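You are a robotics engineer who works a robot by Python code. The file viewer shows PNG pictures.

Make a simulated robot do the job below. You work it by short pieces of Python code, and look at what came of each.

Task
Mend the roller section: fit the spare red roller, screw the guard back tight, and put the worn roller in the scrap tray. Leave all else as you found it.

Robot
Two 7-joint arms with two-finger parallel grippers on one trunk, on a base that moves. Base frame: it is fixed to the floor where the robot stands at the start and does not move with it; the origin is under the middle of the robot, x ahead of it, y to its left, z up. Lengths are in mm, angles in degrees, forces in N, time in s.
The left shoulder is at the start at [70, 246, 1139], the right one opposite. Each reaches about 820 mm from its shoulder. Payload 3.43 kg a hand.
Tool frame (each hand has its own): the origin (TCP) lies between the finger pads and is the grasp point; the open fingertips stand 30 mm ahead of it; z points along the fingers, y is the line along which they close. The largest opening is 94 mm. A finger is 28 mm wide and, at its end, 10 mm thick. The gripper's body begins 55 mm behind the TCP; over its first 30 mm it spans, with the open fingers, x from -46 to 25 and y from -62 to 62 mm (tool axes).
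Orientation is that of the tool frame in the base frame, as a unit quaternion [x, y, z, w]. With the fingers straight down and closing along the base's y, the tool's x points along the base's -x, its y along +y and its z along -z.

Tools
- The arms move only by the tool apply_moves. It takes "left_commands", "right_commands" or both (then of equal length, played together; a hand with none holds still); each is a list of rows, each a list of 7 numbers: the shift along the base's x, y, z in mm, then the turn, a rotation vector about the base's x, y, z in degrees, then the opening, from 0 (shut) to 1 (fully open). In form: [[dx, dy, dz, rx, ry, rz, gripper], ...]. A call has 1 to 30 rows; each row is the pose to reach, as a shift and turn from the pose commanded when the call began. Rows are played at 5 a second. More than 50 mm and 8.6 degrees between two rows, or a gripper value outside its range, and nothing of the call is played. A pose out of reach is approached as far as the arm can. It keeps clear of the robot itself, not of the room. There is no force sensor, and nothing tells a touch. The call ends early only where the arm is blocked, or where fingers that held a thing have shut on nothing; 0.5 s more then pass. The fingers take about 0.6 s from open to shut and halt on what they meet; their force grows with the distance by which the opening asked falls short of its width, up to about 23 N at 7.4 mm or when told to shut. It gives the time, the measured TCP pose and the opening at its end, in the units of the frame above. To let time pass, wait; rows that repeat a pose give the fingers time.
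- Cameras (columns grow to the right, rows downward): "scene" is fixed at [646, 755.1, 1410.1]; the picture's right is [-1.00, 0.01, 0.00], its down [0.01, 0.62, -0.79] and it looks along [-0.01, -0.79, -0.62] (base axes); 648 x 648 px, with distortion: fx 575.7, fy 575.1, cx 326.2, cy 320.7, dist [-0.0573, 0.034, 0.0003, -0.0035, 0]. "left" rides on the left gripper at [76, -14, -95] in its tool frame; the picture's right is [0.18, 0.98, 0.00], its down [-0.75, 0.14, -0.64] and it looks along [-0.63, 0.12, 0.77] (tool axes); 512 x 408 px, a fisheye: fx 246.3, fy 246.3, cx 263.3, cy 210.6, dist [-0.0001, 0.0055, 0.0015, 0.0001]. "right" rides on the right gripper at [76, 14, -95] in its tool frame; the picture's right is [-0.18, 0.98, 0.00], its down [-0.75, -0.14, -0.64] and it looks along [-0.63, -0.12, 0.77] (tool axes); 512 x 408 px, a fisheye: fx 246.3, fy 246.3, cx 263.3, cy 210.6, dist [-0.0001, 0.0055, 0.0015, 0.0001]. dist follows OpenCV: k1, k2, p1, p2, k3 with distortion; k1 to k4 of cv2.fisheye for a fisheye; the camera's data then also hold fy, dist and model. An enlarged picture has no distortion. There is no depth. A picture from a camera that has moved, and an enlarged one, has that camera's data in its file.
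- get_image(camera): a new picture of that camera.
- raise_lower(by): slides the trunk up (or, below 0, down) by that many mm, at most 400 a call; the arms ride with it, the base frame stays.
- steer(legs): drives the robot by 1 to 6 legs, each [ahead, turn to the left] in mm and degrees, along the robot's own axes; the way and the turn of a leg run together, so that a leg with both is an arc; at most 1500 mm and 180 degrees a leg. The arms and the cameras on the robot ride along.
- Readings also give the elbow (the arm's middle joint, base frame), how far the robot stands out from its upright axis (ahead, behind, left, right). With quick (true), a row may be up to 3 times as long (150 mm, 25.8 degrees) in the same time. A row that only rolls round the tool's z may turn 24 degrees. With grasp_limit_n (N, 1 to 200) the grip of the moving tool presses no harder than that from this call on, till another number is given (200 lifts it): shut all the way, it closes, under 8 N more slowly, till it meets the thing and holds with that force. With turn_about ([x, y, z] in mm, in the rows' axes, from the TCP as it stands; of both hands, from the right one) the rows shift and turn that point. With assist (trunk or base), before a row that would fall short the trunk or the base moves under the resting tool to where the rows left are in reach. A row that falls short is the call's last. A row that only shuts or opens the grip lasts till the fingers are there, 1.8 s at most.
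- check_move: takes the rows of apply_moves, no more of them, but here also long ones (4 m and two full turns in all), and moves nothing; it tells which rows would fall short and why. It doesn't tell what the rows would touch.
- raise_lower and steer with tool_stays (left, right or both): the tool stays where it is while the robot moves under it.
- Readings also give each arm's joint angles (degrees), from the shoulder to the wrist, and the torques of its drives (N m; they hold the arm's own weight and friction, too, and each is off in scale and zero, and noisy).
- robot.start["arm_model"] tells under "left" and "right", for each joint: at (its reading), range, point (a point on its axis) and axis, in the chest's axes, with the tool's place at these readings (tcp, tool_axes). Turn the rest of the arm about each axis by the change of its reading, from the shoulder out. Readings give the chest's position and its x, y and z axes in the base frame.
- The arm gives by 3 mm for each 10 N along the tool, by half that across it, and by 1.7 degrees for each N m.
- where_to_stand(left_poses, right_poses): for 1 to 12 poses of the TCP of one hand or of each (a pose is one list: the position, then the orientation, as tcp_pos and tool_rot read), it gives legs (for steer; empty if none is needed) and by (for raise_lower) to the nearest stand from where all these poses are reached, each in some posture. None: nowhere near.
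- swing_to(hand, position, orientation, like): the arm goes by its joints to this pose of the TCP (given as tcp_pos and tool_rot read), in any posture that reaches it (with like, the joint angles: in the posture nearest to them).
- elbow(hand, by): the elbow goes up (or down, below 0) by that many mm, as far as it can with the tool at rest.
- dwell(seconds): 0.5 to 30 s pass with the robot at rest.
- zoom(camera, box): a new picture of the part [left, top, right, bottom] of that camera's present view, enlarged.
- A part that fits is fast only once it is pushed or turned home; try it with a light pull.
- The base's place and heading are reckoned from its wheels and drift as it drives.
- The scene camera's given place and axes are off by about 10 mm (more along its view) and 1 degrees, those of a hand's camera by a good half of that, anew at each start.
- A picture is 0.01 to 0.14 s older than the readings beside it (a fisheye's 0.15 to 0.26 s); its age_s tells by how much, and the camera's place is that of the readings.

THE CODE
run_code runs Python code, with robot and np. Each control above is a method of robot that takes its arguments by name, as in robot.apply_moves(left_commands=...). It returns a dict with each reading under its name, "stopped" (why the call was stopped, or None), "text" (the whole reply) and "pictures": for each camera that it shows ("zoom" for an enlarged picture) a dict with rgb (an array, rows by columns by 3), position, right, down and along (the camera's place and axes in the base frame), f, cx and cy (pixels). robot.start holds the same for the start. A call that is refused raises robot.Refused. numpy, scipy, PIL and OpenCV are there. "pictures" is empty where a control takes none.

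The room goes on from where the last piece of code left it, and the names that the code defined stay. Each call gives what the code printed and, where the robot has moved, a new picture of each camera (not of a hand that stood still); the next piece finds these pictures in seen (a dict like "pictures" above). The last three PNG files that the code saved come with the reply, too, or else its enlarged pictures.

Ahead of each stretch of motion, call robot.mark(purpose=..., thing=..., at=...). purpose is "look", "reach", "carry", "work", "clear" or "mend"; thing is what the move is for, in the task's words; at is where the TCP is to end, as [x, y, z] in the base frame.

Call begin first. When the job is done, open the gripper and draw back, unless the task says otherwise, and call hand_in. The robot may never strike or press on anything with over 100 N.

Request:
begin()

```text
The code runs in /workdir/runs/start0.
t: 0.0
left_tcp_pos: [519.2, 259.1, 1055.7]
left_tool_rot: [0.0, 1.0, 0.0, 0.001]
left_gripper_width: 94.1
left_joint angles: [153.3, 20.8, 15.0, 96.4, -7.1, -75.1, 39.2]
left_joint torques: [13.98, -2.7, 4.19, -6.46, -0.11, 0.19, -0.22]
left_elbow: [219.7, 342.7, 1368.3]
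right_tcp_pos: [289.0, -44.3, 1106.4]
right_tool_rot: [-0.001, 1.0, 0.0, 0.0]
right_gripper_width: 94.1
right_joint angles: [152.6, 28.6, 67.1, 126.5, 116.7, 86.6, -127.3]
right_joint torques: [8.77, 1.74, 3.97, -5.73, 0.02, 0.0, -0.03]
right_elbow: [204.0, -361.5, 1372.0]
trunk travel left (down, up): [-719.0, 121.0]
robot x, y, heading: [-1.4, -4.0, 0.2]
stands out: [578.0, 272.0, 411.0, 431.0]
chest position: [-0.7, -0.1, 1138.0]
chest axes: [[1.0, 0.0, -0.0001], [0.0, 1.0, -0.0001], [0.0001, 0.0001, 1.0]]
at 0 s; pictures: scene, right, left
```

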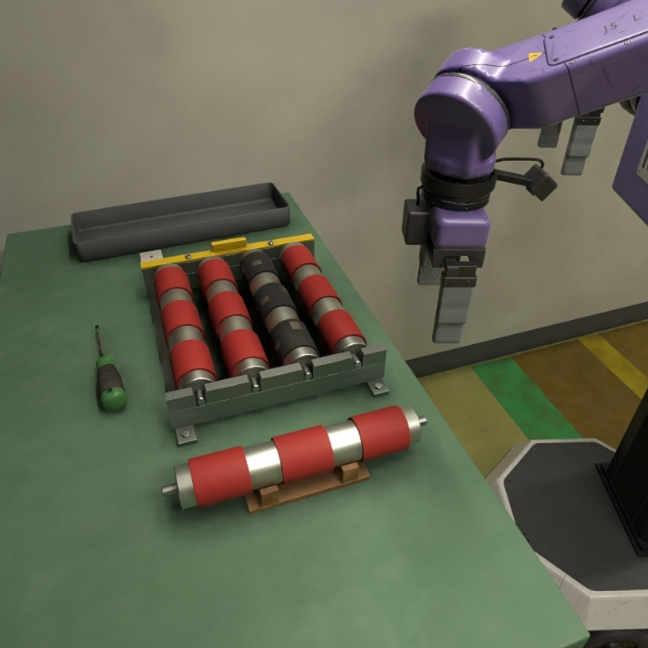

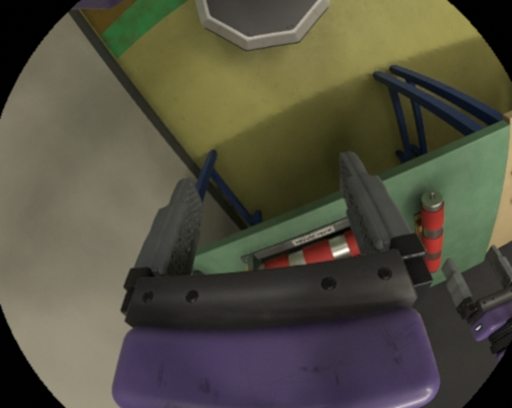

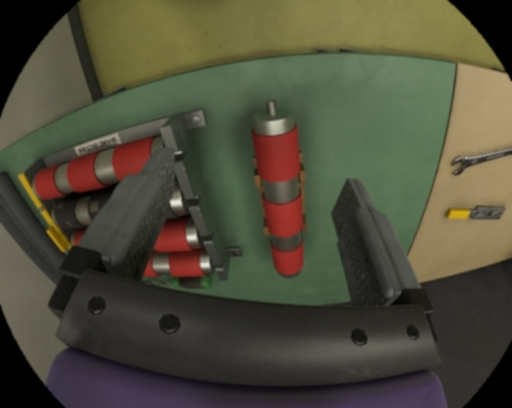

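```python
import json
from PIL import Image
print(robot.start.keys())
print(robot.start['arm_model'])
for k,v in robot.start['pictures'].items():
    print(k,{a:b for a,b in v.items() if a!='rgb'})
z1=robot.zoom(camera='scene',box=[130,215,330,335])
z2=robot.zoom(camera='scene',box=[150,300,410,460])
z3=robot.zoom(camera='scene',box=[60,310,170,420])
for z in (z1,z2,z3):
    p=z['pictures']['zoom']; print(p['rgb'].shape,{a:b for a,b in p.items() if a!='rgb'})
```

```text
dict_keys(['stopped', 'text', 't', 'left_tcp_pos', 'left_tool_rot', 'left_gripper_width', 'left_joint angles', 'left_joint torques', 'left_elbow', 'right_tcp_pos', 'right_tool_rot', 'right_gripper_width', 'right_joint angles', 'right_joint torques', 'right_elbow', 'trunk travel left (down, up)', 'robot x, y, heading', 'stands out', 'chest position', 'chest axes', 'pictures', 'arm_model'])
{'left': {'at': [153.33, 20.78, 14.95, 96.39, -7.08, -75.09, 39.19], 'range': [[-66.0, 170.0], [-23.0, 147.0], [-147.0, 147.0], [2.0, 144.0], [-164.0, 164.0], [-164.0, 164.0], [-172.0, 172.0]], 'point': [[69.9, 177.0, 0.1], [69.9, 246.2, 0.1], [106.3, 277.0, 72.7], [218.2, 341.8, 231.6], [324.7, 321.6, 207.7], [518.5, 258.1, 107.0], [518.6, 258.1, 52.0]], 'axis': [[0.0, -1.0, -0.0001], [-0.8937, 0.0, 0.4488], [-0.4196, -0.3548, -0.8355], [0.0768, 0.9033, -0.4221], [-0.8521, 0.2792, 0.4426], [-0.5475, -0.6713, 0.4996], [-0.0006, -0.0003, 1.0]], 'slides': [False, False, False, False, False, False, False], 'tcp': [518.6, 258.1, -83.0], 'tool_axes': [[-1.0, -0.0001, -0.0006], [-0.0001, 1.0, 0.0003], [0.0006, 0.0003, -1.0]]}, 'right': {'at': [152.57, 28.59, 67.1, 126.47, 116.69, 86.57, -127.3], 'range': [[-66.0, 170.0], [-23.0, 147.0], [-147.0, 147.0], [2.0, 144.0], [-164.0, 164.0], [-164.0, 164.0], [-172.0, 172.0]], 'point':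 [[69.9, -177.1, 0.1], [69.9, -246.3, 0.1], [105.0, -287.9, 67.8], [203.2, -360.9, 232.0], [244.0, -258.0, 223.0], [289.6, -45.4, 156.4], [289.7, -45.2, 101.4]], 'axis': [[0.0, -1.0, -0.0001], [0.8876, 0.0, -0.4606], [0.4044, -0.4786, 0.7794], [-0.7319, 0.3417, 0.5896], [0.2006, 0.9349, -0.2927], [-0.6882, 0.5263, -0.4995], [0.0008, 0.0023, -1.0]], 'slides': [False, False, False, False, False, False, False], 'tcp': [289.8, -44.9, -33.6], 'tool_axes': [[-1.0, 0.0005, -0.0008], [0.0005, 1.0, 0.0023], [0.0008, 0.0023, -1.0]]}}
scene {'position': array([ 646. ,  755.1, 1410.1]), 'right': array([-0.9999,  0.0116,  0.    ]), 'down': array([ 0.0072,  0.6186, -0.7857]), 'along': array([-0.0091, -0.7857, -0.6186]), 'f': 575.7, 'cx': 326.2, 'cy': 320.7, 'fy': 575.1, 'dist': array([-0.0573,  0.034 ,  0.0003, -0.0035,  0.    ]), 'model': 'radial', 'age_s': 0.037}
right {'position': array([ 213.2,  -32. , 1199.5]), 'right': array([0.1843, 0.9829, 0.001 ]), 'down': array([ 0.7539, -0.142 ,  0.6415]), 'along': array([ 0.6306, -0.1174, -0.7671]), 'f': 246.3, 'cx': 263.3, 'cy': 210.6, 'fy': 246.3, 'dist': array([-0.0001,  0.0055,  0.0015,  0.0001]), 'model': 'fisheye', 'age_s': 0.21}
left {'position': array([ 442.7,  243.5, 1150.5]), 'right': array([-1.850e-01,  9.827e-01,  4.000e-04]), 'down': array([0.7531, 0.1415, 0.6426]), 'along': array([ 0.6315,  0.1192, -0.7661]), 'f': 246.3, 'cx': 263.3, 'cy': 210.6, 'fy': 246.3, 'dist': array([-0.0001,  0.0055,  0.0015,  0.0001]), 'model': 'fisheye', 'age_s': 0.196}
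(648, 648, 3) {'position': array([ 646. ,  755.1, 1410.1]), 'right': array([-0.9999,  0.0116,  0.    ]), 'down': array([ 0.0072,  0.6186, -0.7857]), 'along': array([-0.0091, -0.7857, -0.6186]), 'f': 1857.5, 'cx': 635.5, 'cy': 472.3, 'age_s': 0.037}
(648, 648, 3) {'position': array([ 646. ,  755.1, 1410.1]), 'right': array([-0.9999,  0.0116,  0.    ]), 'down': array([ 0.0072,  0.6186, -0.7857]), 'along': array([-0.0091, -0.7857, -0.6186]), 'f': 1427.4, 'cx': 438.6, 'cy': 175.9, 'age_s': 0.037}
(648, 648, 3) {'position': array([ 646. ,  755.1, 1410.1]), 'right': array([-0.9999,  0.0116,  0.    ]), 'down': array([ 0.0072,  0.6186, -0.7857]), 'along': array([-0.0091, -0.7857, -0.6186]), 'f': 3341.1, 'cx': 1555.4, 'cy': 64.6, 'age_s': 0.037}
at 0 s; pictures: 002_zoom.png, 003_zoom.png, 004_zoom.png
```

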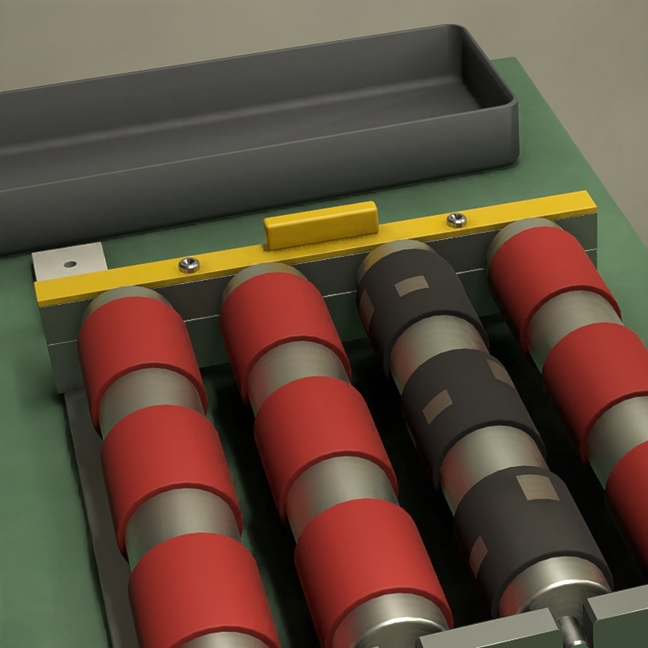

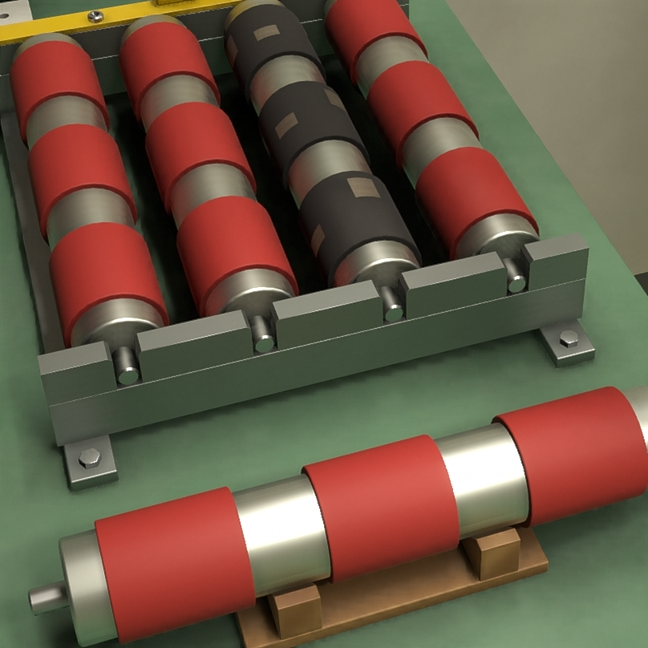

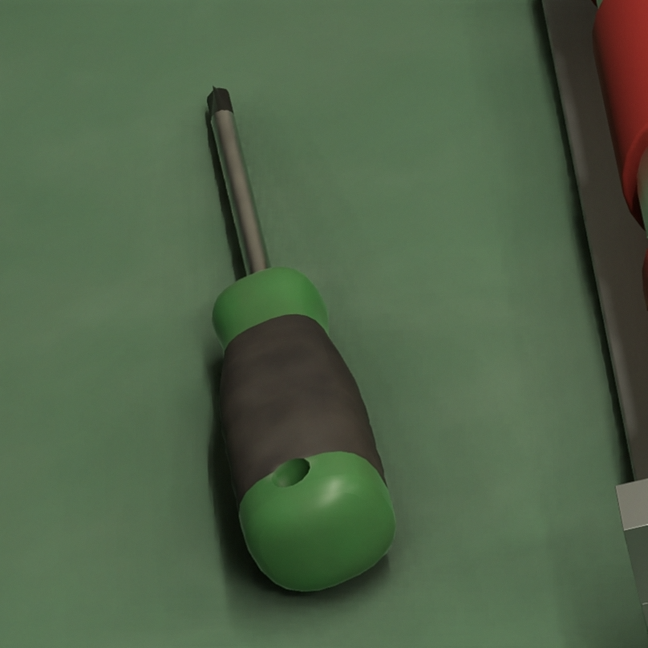

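```python
Z={}
Z['a']=robot.zoom(camera='scene',box=[130,225,210,305])['pictures']['zoom']
Z['b']=robot.zoom(camera='scene',box=[200,205,280,285])['pictures']['zoom']
Z['c']=robot.zoom(camera='scene',box=[250,205,330,285])['pictures']['zoom']
```

```text
at 0 s; pictures: 005_zoom.png, 006_zoom.png, 007_zoom.png
```

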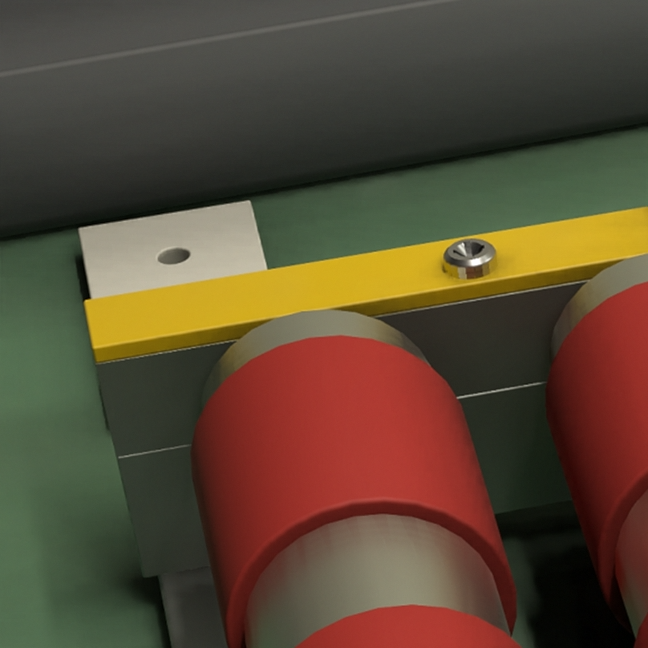

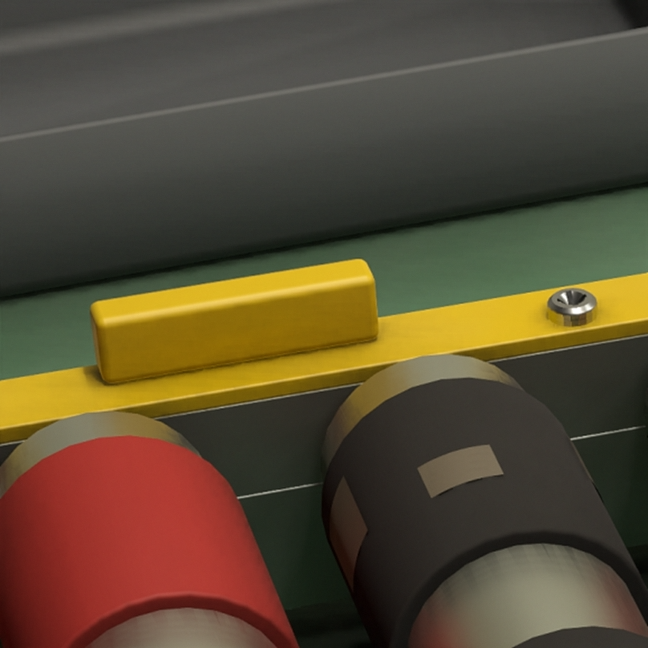

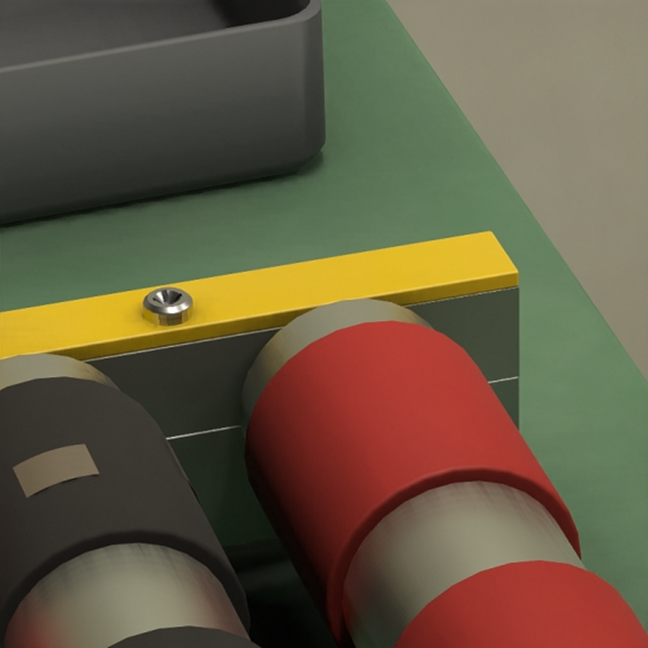

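```python
Z['l1']=robot.zoom(camera='left',box=[0,100,200,300])['pictures']['zoom']
Z['l2']=robot.zoom(camera='left',box=[60,100,140,180])['pictures']['zoom']
Z['r1']=robot.zoom(camera='right',box=[230,170,370,310])['pictures']['zoom']
```

```text
at 0 s; pictures: 008_zoom.png, 009_zoom.png, 010_zoom.png
```

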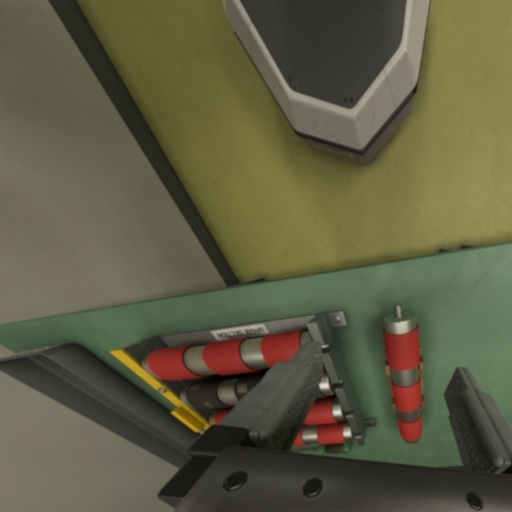

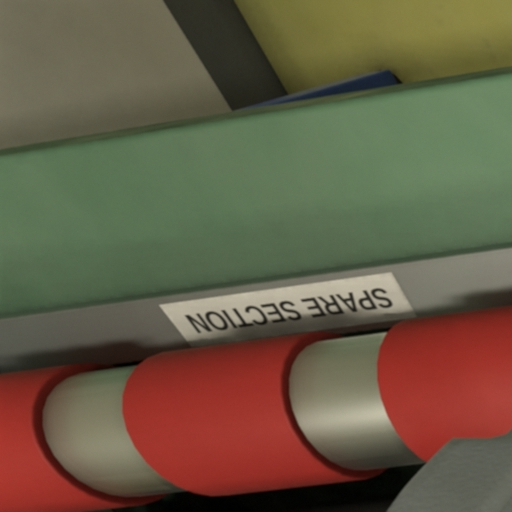

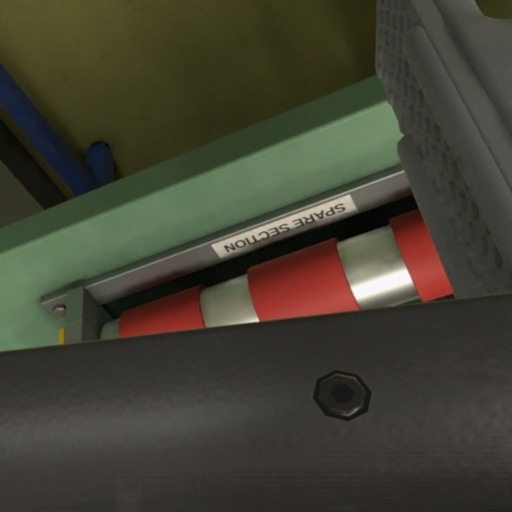

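```python
import cv2
from scipy.spatial.transform import Rotation as Rot
from scipy.optimize import least_squares
np.set_printoptions(precision=2,suppress=True,linewidth=160)
def camR(p): return np.array([p['right'],p['down'],p['along']],float)
def Kmat(p): return np.array([[p['f'],0,p['cx']],[0,p.get('fy',p['f']),p['cy']],[0,0,1.]])
def ray(p,u,v):
    pt=np.array([[[u,v]]],float)
    m=p.get('model')
    if m=='fisheye': x,y=cv2.fisheye.undistortPoints(pt,Kmat(p),np.array(p['dist'],float))[0,0]
    elif m=='radial': x,y=cv2.undistortPoints(pt,Kmat(p),np.array(p['dist'],float))[0,0]
    else: x,y=(u-p['cx'])/p['f'],(v-p['cy'])/p.get('fy',p['f'])
    d=camR(p).T@np.array([x,y,1.]); return np.array(p['position'],float),d/np.linalg.norm(d)
def proj(p,X):
    X=np.atleast_2d(np.array(X,float)); c=(X-np.array(p['position']))@camR(p).T
    m=p.get('model')
    if m=='fisheye': uv=cv2.fisheye.projectPoints(c.reshape(-1,1,3),np.zeros(3),np.zeros(3),Kmat(p),np.array(p['dist'],float))[0]
    elif m=='radial': uv=cv2.projectPoints(c.reshape(-1,1,3),np.zeros(3),np.zeros(3),Kmat(p),np.array(p['dist'],float))[0]
    else: uv=np.c_[c[:,0]/c[:,2]*p['f']+p['cx'],c[:,1]/c[:,2]*p.get('fy',p['f'])+p['cy']]
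    uv=uv.reshape(-1,2); return uv[0] if len(uv)==1 else uv
def onz(p,u,v,z):
    o,d=ray(p,u,v); return o+d*(z-o[2])/d[2]
def tri(obs):
    A=np.zeros((3,3));b=np.zeros(3);rs=[]
    for p,u,v in obs:
        o,d=ray(p,u,v);M=np.eye(3)-np.outer(d,d);A+=M;b+=M@o;rs.append((o,M))
    X=np.linalg.solve(A,b); return X,[round(float(np.linalg.norm(M@(X-o))),2) for o,M in rs]
def zm(cam,box):
    return robot.zoom(camera=cam,box=[int(round(b)) for b in box])['pictures']['zoom']
def info(p): return {a:b for a,b in p.items() if a!='rgb'}
S0=robot.start['pictures']['scene'];L0=robot.start['pictures']['left'];R0=robot.start['pictures']['right']
print(info(Z['l2']))
Z['l3']=zm('left',[150,90,250,190]); Z['l4']=zm('left',[160,200,260,300]); Z['l5']=zm('left',[10,160,100,260])
```

```text
{'position': array([ 442.7,  243.5, 1150.5]), 'right': array([-0.18,  0.98,  0.  ]), 'down': array([0.75, 0.14, 0.64]), 'along': array([ 0.63,  0.12, -0.77]), 'f': 800.4, 'cx': 952.3, 'cy': 569.7, 'age_s': 0.196}
at 0 s; pictures: 011_zoom.png, 012_zoom.png, 013_zoom.png
```

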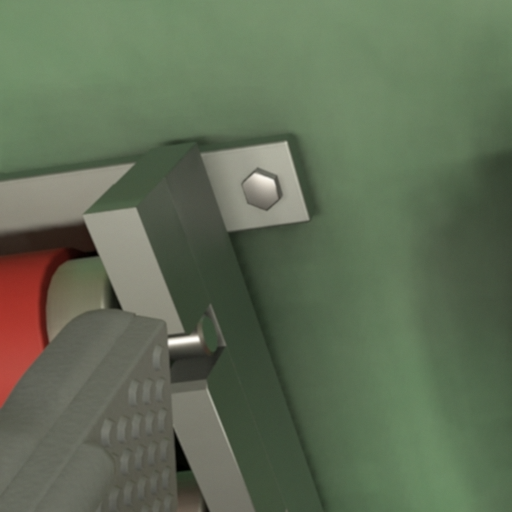

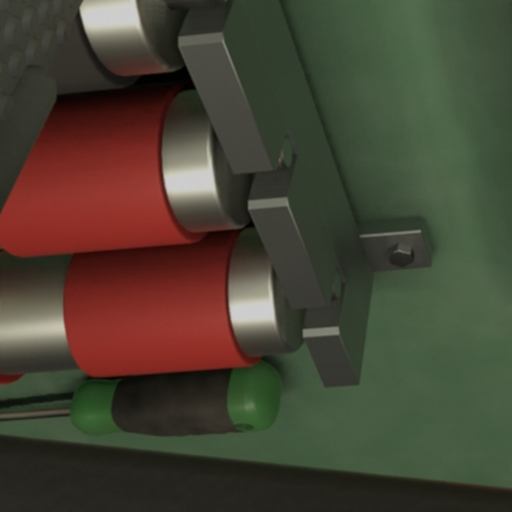

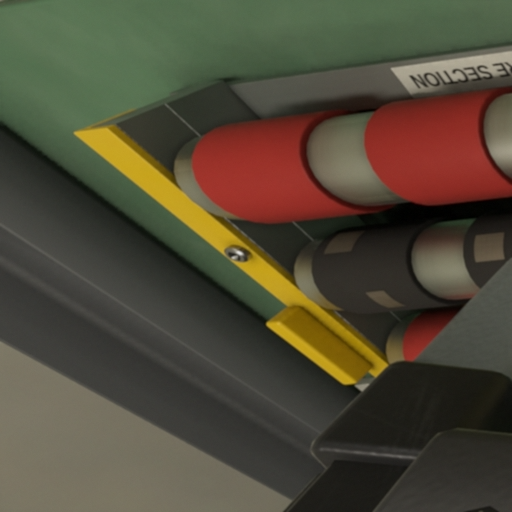

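```python
Z['s1']=zm('scene',[320,325,400,405]); Z['s2']=zm('scene',[150,370,230,450]); Z['s3']=zm('scene',[150,380,440,530])
```

```text
at 0 s; pictures: 014_zoom.png, 015_zoom.png, 016_zoom.png
```

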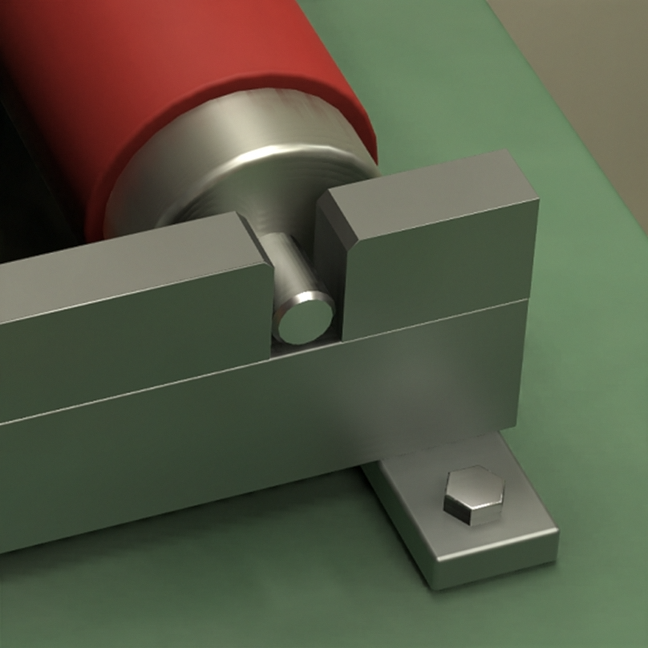

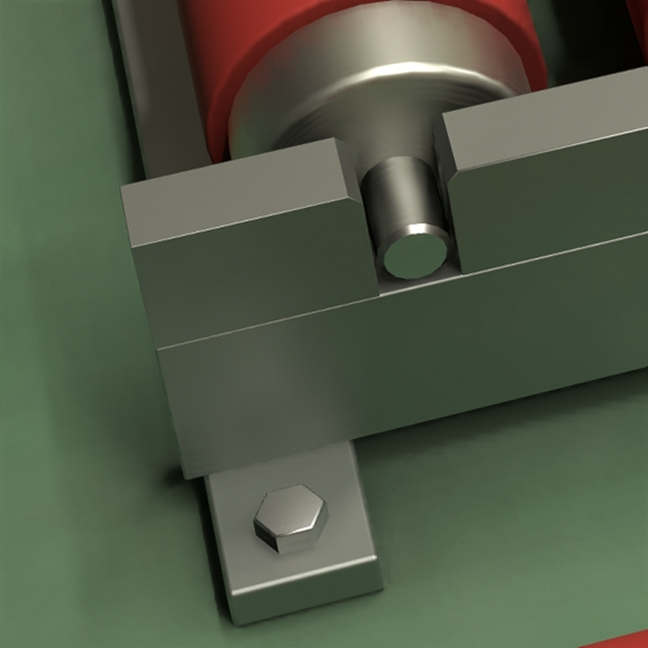

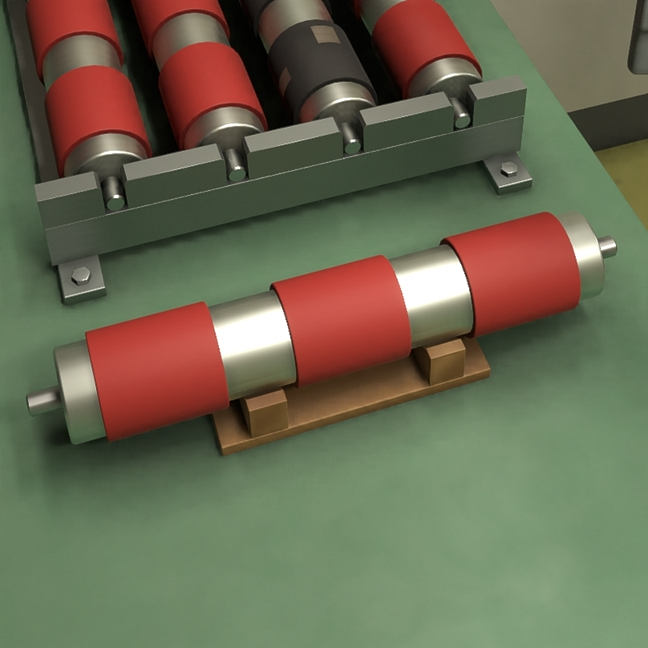

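```python
obs={
'bolt_near':[(Z['s1'],474,488),(Z['l3'],261,190)],
'bolt_far':[(Z['s2'],290,510),(Z['l4'],401,256)],
'foot_near_c1':[(Z['s1'],558,529),(Z['l3'],287,141)],
'foot_near_c2':[(Z['s1'],434,559),(Z['l3'],309,219)],
'rail_near_out':[(Z['s1'],540,198),(Z['l3'],136,208)],
'rail_near_in':[(Z['s1'],505,149),(Z['l3'],84,214)],
'rail_far_out':[(Z['s2'],133,247),(Z['l4'],359,384)],
'rail_far_in':[(Z['s2'],121,186),(Z['l4'],325,387)],
'screw_near':[(Z['c'],168,299),(Z['l5'],236,254)],
'guard_c_out':[(Z['c'],491,231),(Z['l5'],74,133)],
'guard_c_in':[(Z['c'],518,271),(Z['l5'],107,128)],
}
for k,o in obs.items(): print(k,*tri(o))
```

```text
bolt_near [564.16 172.98 833.67] [0.87, 0.87]
bolt_far [821.68 260.25 837.26] [0.24, 0.24]
foot_near_c1 [549.73 179.73 830.13] [0.93, 0.93]
foot_near_c2 [571.93 186.67 829.92] [1.01, 1.01]
rail_near_out [554.59 153.34 884.51] [0.15, 0.15]
rail_near_in [559.19 139.67 883.72] [0.4, 0.4]
rail_far_out [840.4  250.37 888.54] [1.03, 1.03]
rail_far_in [845.01 237.1  888.54] [1.03, 1.03]
screw_near [ 734.25 -136.52  888.21] [0.46, 0.46]
guard_c_out [ 663.65 -175.18  883.33] [0.91, 0.91]
guard_c_in [ 657.42 -156.83  883.31] [0.75, 0.75]
at 0 s; pictures: none, as the robot has not moved
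```

```python
def topdown(p,z,xr,yr,s=1.0,name=None,grid=100):
    # picture: up = +x, left = +y
    xs=np.arange(xr[1],xr[0],-1/s); ys=np.arange(yr[1],yr[0],-1/s)
    X,Y=np.meshgrid(xs,ys,indexing='ij')
    P=np.c_[X.ravel(),Y.ravel(),np.full(X.size,z)]
    uv=proj(p,P).astype(np.float32)
    c=(P-np.array(p['position']))@camR(p).T
    uv[c[:,2]<=1]=-10
    im=cv2.remap(np.ascontiguousarray(p['rgb']),uv[:,0].reshape(X.shape),uv[:,1].reshape(X.shape),cv2.INTER_CUBIC)
    if grid:
        for x in np.arange(np.ceil(xr[0]/grid)*grid,xr[1],grid):
            r=int((xr[1]-x)*s); cv2.line(im,(0,r),(im.shape[1],r),(255,255,255),1); cv2.putText(im,'x%d'%x,(2,r-2),0,0.4,(255,255,0),1)
        for y in np.arange(np.ceil(yr[0]/grid)*grid,yr[1],grid):
            cc=int((yr[1]-y)*s); cv2.line(im,(cc,0),(cc,im.shape[0]),(255,255,255),1); cv2.putText(im,'y%d'%y,(cc+2,12),0,0.4,(255,255,0),1)
    if name: Image.fromarray(im).save(name)
    return im
topdown(S0,822,[300,1300],[-500,700],0.8,'td_s.png')
topdown(L0,822,[100,1300],[-500,1100],0.6,'td_l.png')
topdown(R0,0,[-500,1300],[-1000,1000],0.5,'td_r.png');
```

```text
at 0 s; pictures: td_s.png, td_l.png, td_r.png
```

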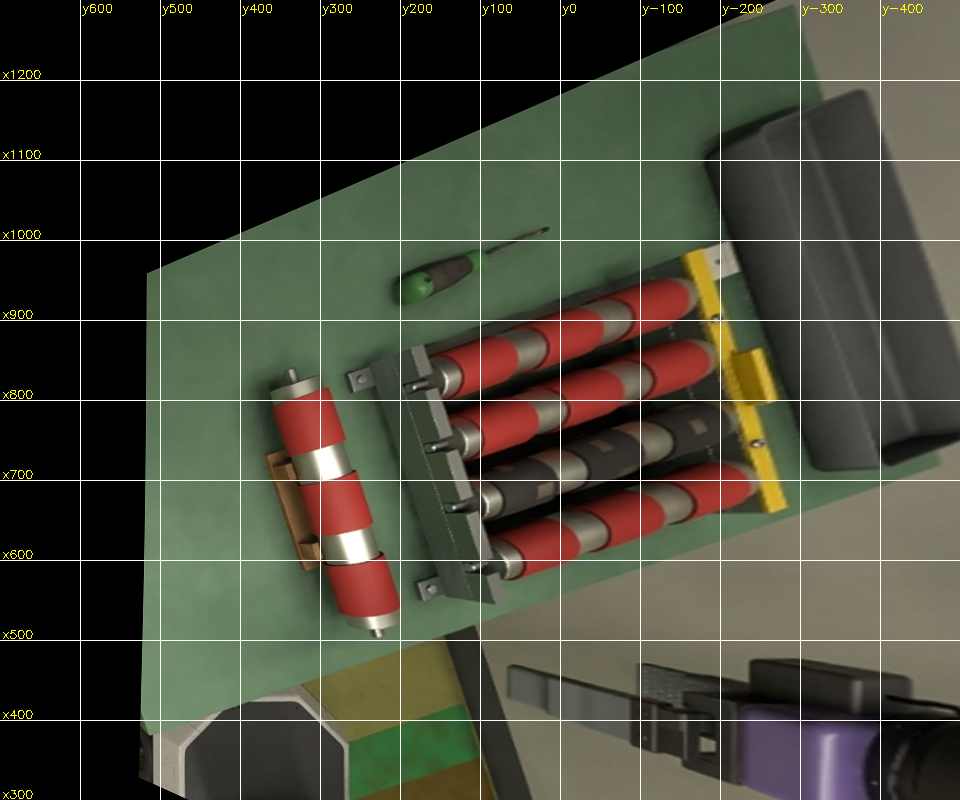

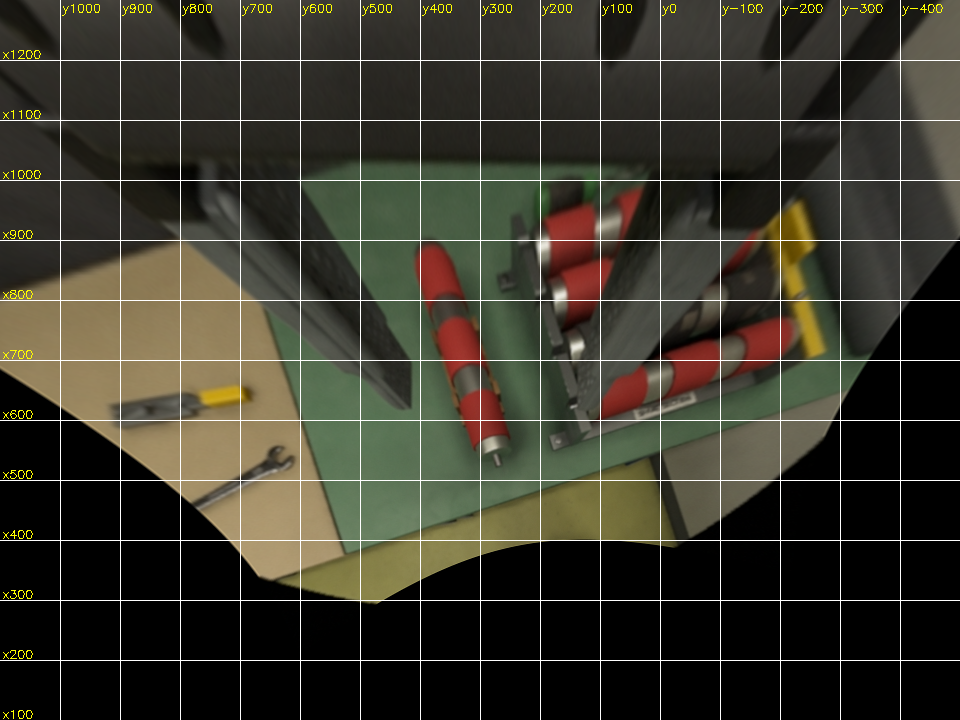

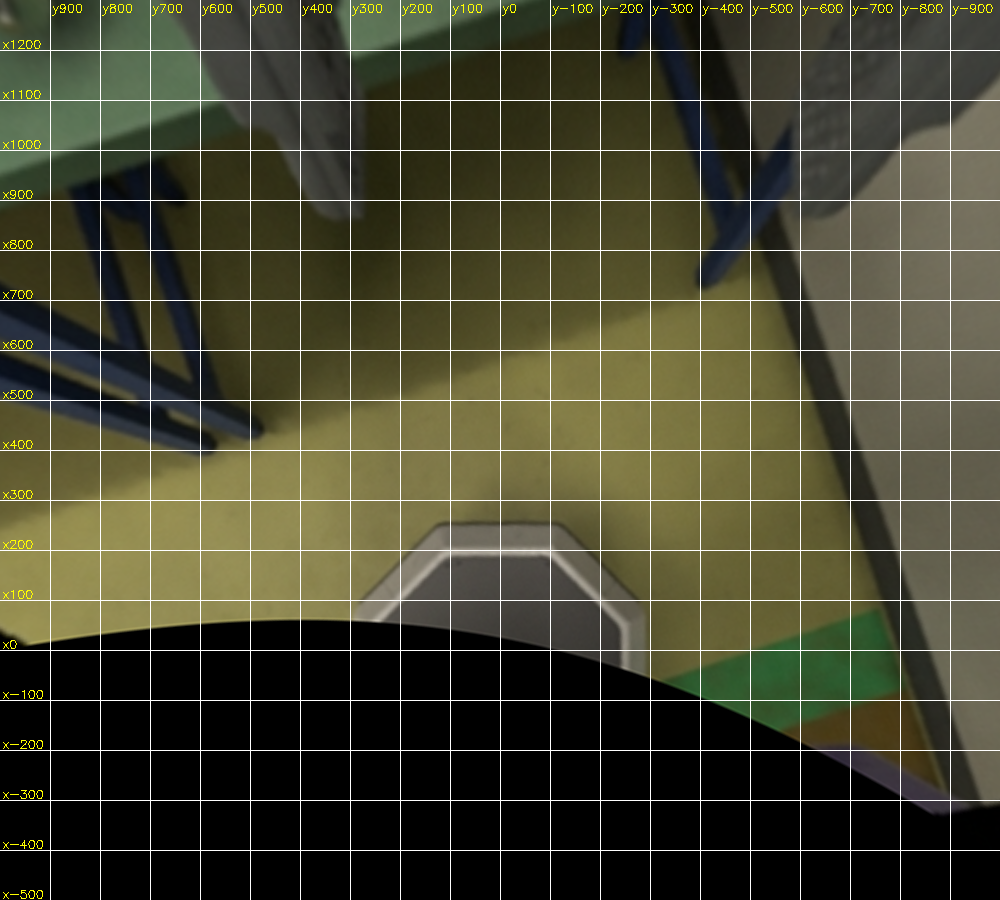

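```python
Z['t1']=zm('scene',[480,60,648,260]); Z['t2']=zm('scene',[470,340,648,640]); Z['t3']=zm('scene',[55,110,305,360])
```

```text
at 0 s; pictures: 017_zoom.png, 018_zoom.png, 019_zoom.png
```

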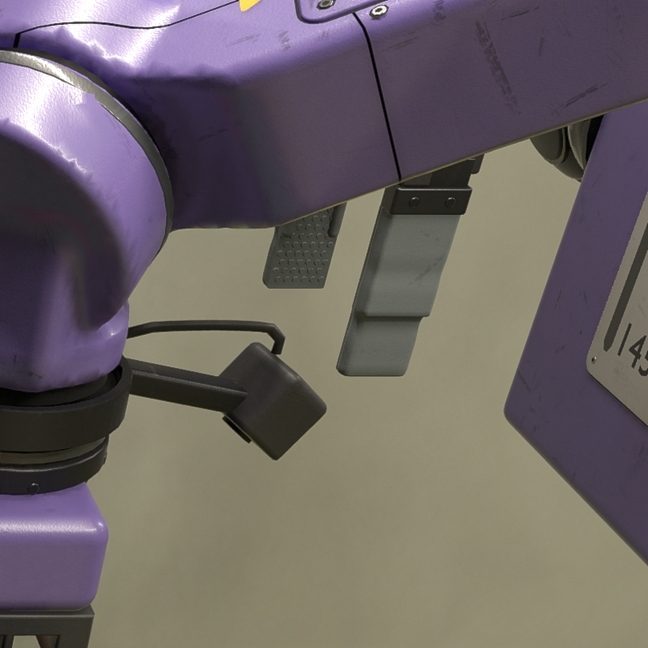

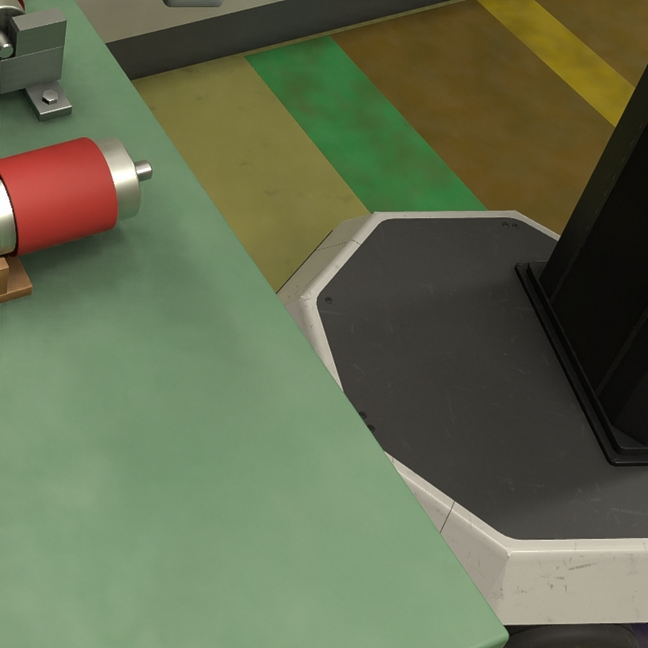

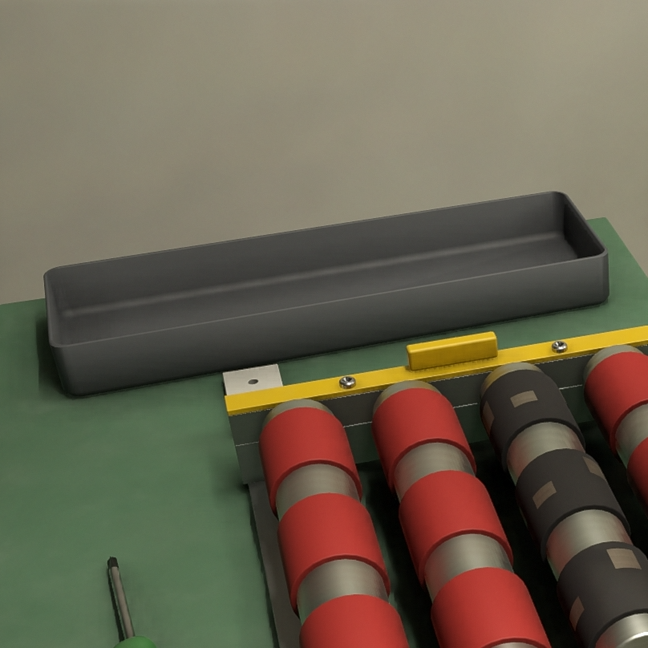

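```python
A0=np.radians(18.75)
def Rz(a): return Rot.from_rotvec([0,0,a]).as_matrix()
RW=Rz(A0)
def toW(X): return np.array(X)@RW
def toB(w): return RW@np.array(w,float)
for k,o in obs.items(): print(k,toW(tri(o)[0]))
sd=z3['pictures']['zoom']
print('sd tip',toW(onz(sd,216,88,840)),'collar',toW(onz(sd,260,280,842)),'end',toW(onz(sd,322,545,843)))
print('sd width',np.linalg.norm(onz(sd,238,520,843)-onz(sd,392,505,843)))
print('far screw',toW(onz(Z['a'],469,250,890)),'hole',toW(onz(Z['a'],174,255,880)))
t=Z['t3']
print('tray bottom front',toW(onz(t,70,394,824)),toW(onz(t,606,301,820)))
for h in (865,870,875): print(h,'rim',[toW(onz(t,u,v,h)) for u,v in [(52,347),(608,254),(560,191),(44,269)]])
print('spare ends',toW(onz(Z['s3'],28,403,868)),toW(onz(Z['s3'],616,246,864)))
print('tab',[toW(onz(Z['b'],u,v,z)) for u,v,z in [(103,384,885),(378,339,885),(97,320,903),(376,277,903),(91,301,903),(366,259,903)]])
AM=robot.start['arm_model']
def fk(hand,q,full=False):
    m=AM[hand];R=np.eye(3);t=np.zeros(3);pts=[]
    for i in range(7):
        p=np.array(m['point'][i]);a=np.array(m['axis'][i]);a=a/np.linalg.norm(a)
        pts.append(R@p+t)
        Ri=Rot.from_rotvec(a*np.radians(q[i]-m['at'][i])).as_matrix()
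        t=t+R@(p-Ri@p);R=R@Ri
    P=R@np.array(m['tcp'])+t;RT=R@np.array(m['tool_axes']).T
    return (P,RT,np.array(pts)) if full else (P,RT)
def ik(hand,P,RT,q0,w=0.02):
    rg=np.array(AM[hand]['range']);q0=np.clip(np.array(q0,float),rg[:,0]+1,rg[:,1]-1)
    def f(q):
        p,r=fk(hand,q);return np.r_[p-P,np.degrees(Rot.from_matrix(r@RT.T).as_rotvec())*5,w*(q-q0)]
    s=least_squares(f,q0,bounds=(rg[:,0],rg[:,1]));return s.x,np.linalg.norm(s.fun[:6])
print(fk('left',AM['left']['at'],True))
```

```text
bolt_near [589.82 -17.54 833.67]
bolt_far [861.73 -17.68 837.26]
foot_near_c1 [578.33  -6.52 830.13]
foot_near_c2 [601.58  -7.08 829.92]
rail_near_out [574.45 -33.06 884.51]
rail_near_in [574.41 -47.48 883.72]
rail_far_out [876.28 -33.05 888.54]
rail_far_in [876.38 -47.1  888.54]
screw_near [ 651.4  -365.29  888.21]
guard_c_out [ 572.12 -379.21  883.33]
guard_c_in [ 572.12 -359.83  883.31]
sd tip [ 962.54 -287.56  840.  ] collar [ 954.38 -199.16  842.  ] end [944.79 -97.18 843.  ]
sd width 35.02785337164077
far screw [ 797.92 -363.91  890.  ] hole [ 857.25 -399.79  880.  ]
tray bottom front [ 987.4  -522.71  824.  ] [ 570.6  -533.45  820.  ]
865 rim [array([ 989.44, -521.73,  865.  ]), array([ 568.78, -527.66,  865.  ]), array([ 574.28, -654.32,  865.  ]), array([ 994.7, -650.7,  865. ])]
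870 rim [array([ 988.21, -512.29,  870.  ]), array([ 571.4 , -518.16,  870.  ]), array([ 576.85, -643.67,  870.  ]), array([ 993.42, -640.08,  870.  ])]
875 rim [array([ 986.97, -502.85,  875.  ]), array([ 574.02, -508.67,  875.  ]), array([ 579.42, -633.01,  875.  ]), array([ 992.13, -629.46,  875.  ])]
spare ends [898.81  85.85 868.  ] [572.04  87.24 864.  ]
tab [array([ 755.14, -368.94,  885.  ]), array([ 694.87, -367.6 ,  885.  ]), array([ 754.93, -365.13,  903.  ]), array([ 694.8 , -363.07,  903.  ]), array([ 754.67, -373.43,  903.  ]), array([ 695.08, -371.35,  903.  ])]
(array([518.6, 258.1, -83. ]), array([[-1., -0.,  0.],
       [-0.,  1.,  0.],
       [-0.,  0., -1.]]), array([[ 69.9, 177. ,   0.1],
       [ 69.9, 246.2,   0.1],
       [106.3, 277. ,  72.7],
       [218.2, 341.8, 231.6],
       [324.7, 321.6, 207.7],
       [518.5, 258.1, 107. ],
       [518.6, 258.1,  52. ]]))
at 0 s; pictures: none, as the robot has not moved
```

```python
def Rx(a): return Rot.from_rotvec([a,0,0]).as_matrix()
def Ry(a): return Rot.from_rotvec([0,a,0]).as_matrix()
rad=np.radians
def down(camaz):  # tool down, camera side (tool x) at azimuth camaz (deg) in work axes
    c,s=np.cos(rad(camaz)),np.sin(rad(camaz));x=np.array([c,s,0]);z=np.array([0,0,-1.]);return np.c_[x,np.cross(z,x),z]
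def test(ub,vb,hd=0,zc=1138):
    Rb=Rz(rad(hd));c=np.array([ub,vb,zc])
    def run(hand,seq):
        q=np.array(AM[hand]['at']);P0,R0_=fk(hand,q)
        for n,P,R in seq:
            P=Rb.T@(np.array(P)-c);R=Rb.T@R
            rv=Rot.from_matrix(R@R0_.T).as_rotvec();worst=0
            for s in np.linspace(0.1,1,10):
                q,e=ik(hand,P0+s*(P-P0),Rot.from_rotvec(rv*s).as_matrix()@R0_,q);worst=max(worst,e)
            P0,R0_=P,R;pts=fk(hand,q,True)[2]
            print(hand,n,np.round(q),round(worst,1),'elbow',np.round(Rb@pts[3]+c),'reach',round(np.linalg.norm(pts[5]-pts[1])))
    T=Rx(rad(45))
    run('right',[('sd',[953,-176,856],down(95)),('hand',[760,-230,1040],T@down(90)),('guard',[725,-369,918],down(0)),('worn',[688,-205,880],down(90)),('tray',[781,-589,862],down(0)),('spare',[735,86,875],down(0)),('put',[688,-205,880],down(90))])
    run('left',[('hand',[760,-180,1070],Rx(rad(-45))@down(180)),('s1',[651,-367,1060],down(180)),('s2',[800,-367,1060],down(180))])
test(370,-180);print();test(370,-170)
```

```text
right sd [105.  -7.  41.  56. 116.  72. -71.] 0.0 elbow [ 721. -372. 1190.] reach 578
right hand [132.  54.  53. 128. 127.  43. -55.] 0.0 elbow [ 594. -646. 1252.] reach 328
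right guard [155.  19.  17. 136. 122.  39.  41.] 0.0 elbow [ 583. -511. 1377.] reach 292
right worn [135.   2.  45. 126. 108.  43. -12.] 0.0 elbow [ 659. -417. 1329.] reach 339
right tray [151.  40. -11. 115. 118.  41.   3.] 0.0 elbow [ 573. -616. 1314.] reach 388
right spare [ 76. -23.  90.  65.  43. 104.  55.] 32.8 elbow [ 687. -286. 1076.] reach 560
right put [ 89.  28.  79. 126.  52.  97. -21.] 8.2 elbow [ 709. -535. 1126.] reach 339
left hand [150.  32.  41. 124.   5. -34.  33.] 0.0 elbow [ 588.  205. 1347.] reach 345
left s1 [158. -23.  65.  87.   9. -75.  93.] 0.0 elbow [ 547.  -72. 1371.] reach 495
left s2 [129. -23.  61.  58.  -6. -94.  94.] 0.0 elbow [ 647.  -71. 1290.] reach 574

right sd [106.  -5.  41.  58. 116.  71. -71.] 0.0 elbow [ 722. -370. 1194.] reach 574
right hand [133.  56.  52. 129. 127.  45. -57.] 0.0 elbow [ 587. -642. 1248.] reach 326
right guard [155.  23.  17. 136. 116.  42.  43.] 0.0 elbow [ 581. -523. 1369.] reach 290
right worn [134.   5.  45. 127. 105.  44. -11.] 0.0 elbow [ 663. -422. 1325.] reach 333
right tray [152.  43. -11. 114. 114.  44.   3.] 0.0 elbow [ 564. -619. 1306.] reach 392
right spare [ 76. -23.  90.  64.  43. 105.  54.] 24.5 elbow [ 687. -276. 1077.] reach 560
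right put [ 90.  30.  77. 127.  54.  95. -21.] 0.0 elbow [ 706. -534. 1134.] reach 333
left hand [149.  31.  42. 124.   5. -33.  34.] 0.0 elbow [ 593.  207. 1348.] reach 349
left s1 [153. -23.  67.  84.   4. -78.  98.] 0.0 elbow [ 565.  -62. 1362.] reach 503
left s2 [ 123.  -23.   69.   55.  -14. -100.  100.] 0.0 elbow [ 660.  -62. 1269.] reach 582
at 0 s; pictures: none, as the robot has not moved
```

```python
def poseB(P,R): return [float(x) for x in list(toB(P))+list(Rot.from_matrix(RW@R).as_quat())]
T=Rx(rad(45))
Rp=[([953,-176,856],down(95)),([725,-369,918],down(0)),([688,-205,880],down(90)),([781,-589,862],down(0)),([735,82,875],Rx(rad(20))@down(0))]
Lp=[([651,-367,1060],down(180)),([800,-367,1060],down(180)),([800,-367,1085],down(180))]
r=robot.where_to_stand(left_poses=[poseB(*p) for p in Lp],right_poses=[poseB(*p) for p in Rp]);print(r['text'])
def margin(hand,P,R,ub,vb,hd,zc):
    Rb=Rz(rad(hd));w=Rb.T@(np.array(P)-190*R[:,2]-np.array([ub,vb,zc]))
    sg=1 if hand=='left' else -1
    d=w-np.array([70,246*sg,0]);L=np.linalg.norm(d)
    # elbow may be up to 28.8 deg across; margin in mm of the forearm's length
    lat=np.degrees(np.arcsin(-sg*d[1]/L));ex=max(lat-28.8,0)
    return min(336-np.sqrt(L*L+291**2-2*L*291*np.cos(rad(ex))),618-L)
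best=[]
for ub in range(300,421,10):
  for vb in range(-280,-99,10):
    for hd in range(-20,21,5):
      for zc in (1138,1180):
        m=[margin('right',*p,ub,vb,hd,zc) for p in Rp]+[margin('left',*p,ub,vb,hd,zc) for p in Lp]
        best.append((min(m),ub,vb,hd,zc,np.round(m)))
best.sort(key=lambda b:-b[0])
for b in best[:12]: print(b)
for b in [b for b in best if b[4]==1138][:8]: print(b)
```

```text
legs: None
by: None
(np.float64(32.970135798319234), 410, -100, -15, 1180, array([ 34., 298., 260., 165.,  33.,  34.,  44.,  42.]))
(np.float64(32.46707121122415), 420, -180, 0, 1180, array([ 75., 297., 250., 261.,  32.,  33.,  37.,  35.]))
(np.float64(32.013220378113544), 420, -100, -15, 1138, array([ 52., 315., 257., 183.,  34.,  32.,  41.,  38.]))
(np.float64(31.992550981512522), 410, -100, -15, 1138, array([ 42., 305., 257., 175.,  32.,  35.,  40.,  36.]))
(np.float64(31.7281100342866), 410, -180, 0, 1180, array([ 66., 307., 253., 253.,  32.,  35.,  34.,  33.]))
(np.float64(31.402316949911324), 420, -180, 0, 1138, array([ 84., 289., 243., 274.,  33.,  37.,  34.,  31.]))
(np.float64(31.279541179664477), 420, -100, -15, 1180, array([ 43., 308., 261., 173.,  35.,  31.,  46.,  43.]))
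(np.float64(30.713985997881878), 420, -210, 5, 1138, array([ 91., 275., 237., 302.,  31.,  45.,  35.,  32.]))
(np.float64(30.652555354460333), 420, -130, -10, 1180, array([ 54., 330., 255., 205.,  31.,  34.,  46.,  44.]))
(np.float64(30.327402953315072), 420, -150, -5, 1138, array([ 76., 305., 251., 243.,  36.,  31.,  33.,  30.]))
(np.float64(30.309206238243178), 410, -150, -5, 1180, array([ 58., 323., 259., 223.,  35.,  30.,  34.,  33.]))
(np.float64(30.233010700827265), 400, -150, -5, 1180, array([ 49., 330., 260., 215.,  34.,  33.,  32.,  30.]))
(np.float64(32.013220378113544), 420, -100, -15, 1138, array([ 52., 315., 257., 183.,  34.,  32.,  41.,  38.]))
(np.float64(31.992550981512522), 410, -100, -15, 1138, array([ 42., 305., 257., 175.,  32.,  35.,  40.,  36.]))
(np.float64(31.402316949911324), 420, -180, 0, 1138, array([ 84., 289., 243., 274.,  33.,  37.,  34.,  31.]))
(np.float64(30.713985997881878), 420, -210, 5, 1138, array([ 91., 275., 237., 302.,  31.,  45.,  35.,  32.]))
(np.float64(30.327402953315072), 420, -150, -5, 1138, array([ 76., 305., 251., 243.,  36.,  31.,  33.,  30.]))
(np.float64(30.024252697244947), 400, -100, -15, 1138, array([ 33., 295., 256., 166.,  30.,  37.,  37.,  34.]))
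(np.float64(29.74258670009118), 420, -130, -10, 1138, array([ 62., 326., 249., 216.,  30.,  36.,  42.,  39.]))
(np.float64(29.39187682805681), 410, -210, 5, 1138, array([ 82., 285., 242., 293.,  31.,  46.,  32.,  29.]))
at 0 s; pictures: scene
```

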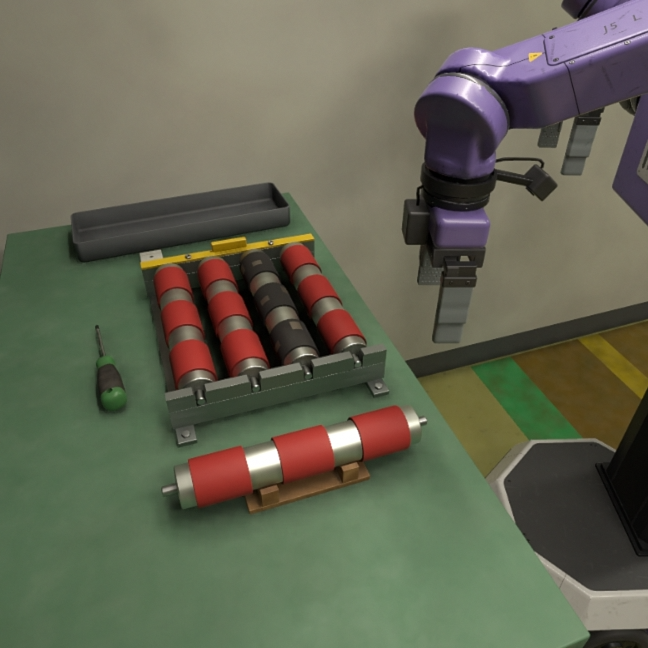

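```python
def wts(L,R,tag=''):
    kw={}
    if L: kw['left_poses']=[poseB(*p) for p in L]
    if R: kw['right_poses']=[poseB(*p) for p in R]
    r=robot.where_to_stand(**kw)
    legs=r.get('legs')
    if legs is None: print(tag,None);return
    x,y,h=CUR['robot x, y, heading'];h=rad(h)
    for d,a in legs:
        a=rad(a)
        if abs(a)<1e-6: x+=d*np.cos(h);y+=d*np.sin(h)
        else: x+=d/a*(np.sin(h+a)-np.sin(h));y+=-d/a*(np.cos(h+a)-np.cos(h))
        h+=a
    print(tag,legs,r.get('by'),'-> W',toW([x,y,0])[:2],round(np.degrees(h-A0),1))
CUR=robot.start
wts(Lp,None,'L screws');wts(None,Rp,'R all');wts(Lp,Rp[:4],'L screws, R w/o spare');wts(Lp,Rp[:2],'L screws, R sd guard')
wts(None,Lp,'R screws')
wts([Rp[0],([735,86,875],down(180)),Rp[2]],Lp+Rp[1:4],'natural split')
wts([Rp[0],([735,86,875],down(180)),Rp[2],Rp[1]],Lp+Rp[1:4],'natural split + L guard')
wts([([735,86,875],down(180)),Rp[2]],Lp+Rp[0:4],'R sd')
wts([Rp[3]],None,'L tray')
```

```text
L screws [[0.0, -21.8], [403.9, 0.0], [0.0, 21.8]] 0.0 -> W [ 305.2  -264.84] -18.6
R all [[0.0, 9.5], [456.2, 0.0], [0.0, -9.5]] 0.0 -> W [447.91 -75.1 ] -18.6
L screws, R w/o spare None
L screws, R sd guard None
R screws [[375.0, 0.0]] 0.0 -> W [ 352.91 -122.64] -18.6
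natural split [[0.0, -9.5], [456.2, 0.0], [0.0, 9.5]] 100.0 -> W [ 400.   -217.86] -18.6
natural split + L guard [[0.0, -9.5], [456.2, 0.0], [0.0, 9.5]] 100.0 -> W [ 400.   -217.86] -18.6
R sd [[300.0, 0.0], [0.0, 30.0]] 0.0 -> W [281.8  -98.78] 11.4
L tray [[0.0, -33.7], [540.8, 0.0], [0.0, 33.7]] 0.0 -> W [ 328.48 -430.94] -18.6
at 0 s; pictures: scene
```

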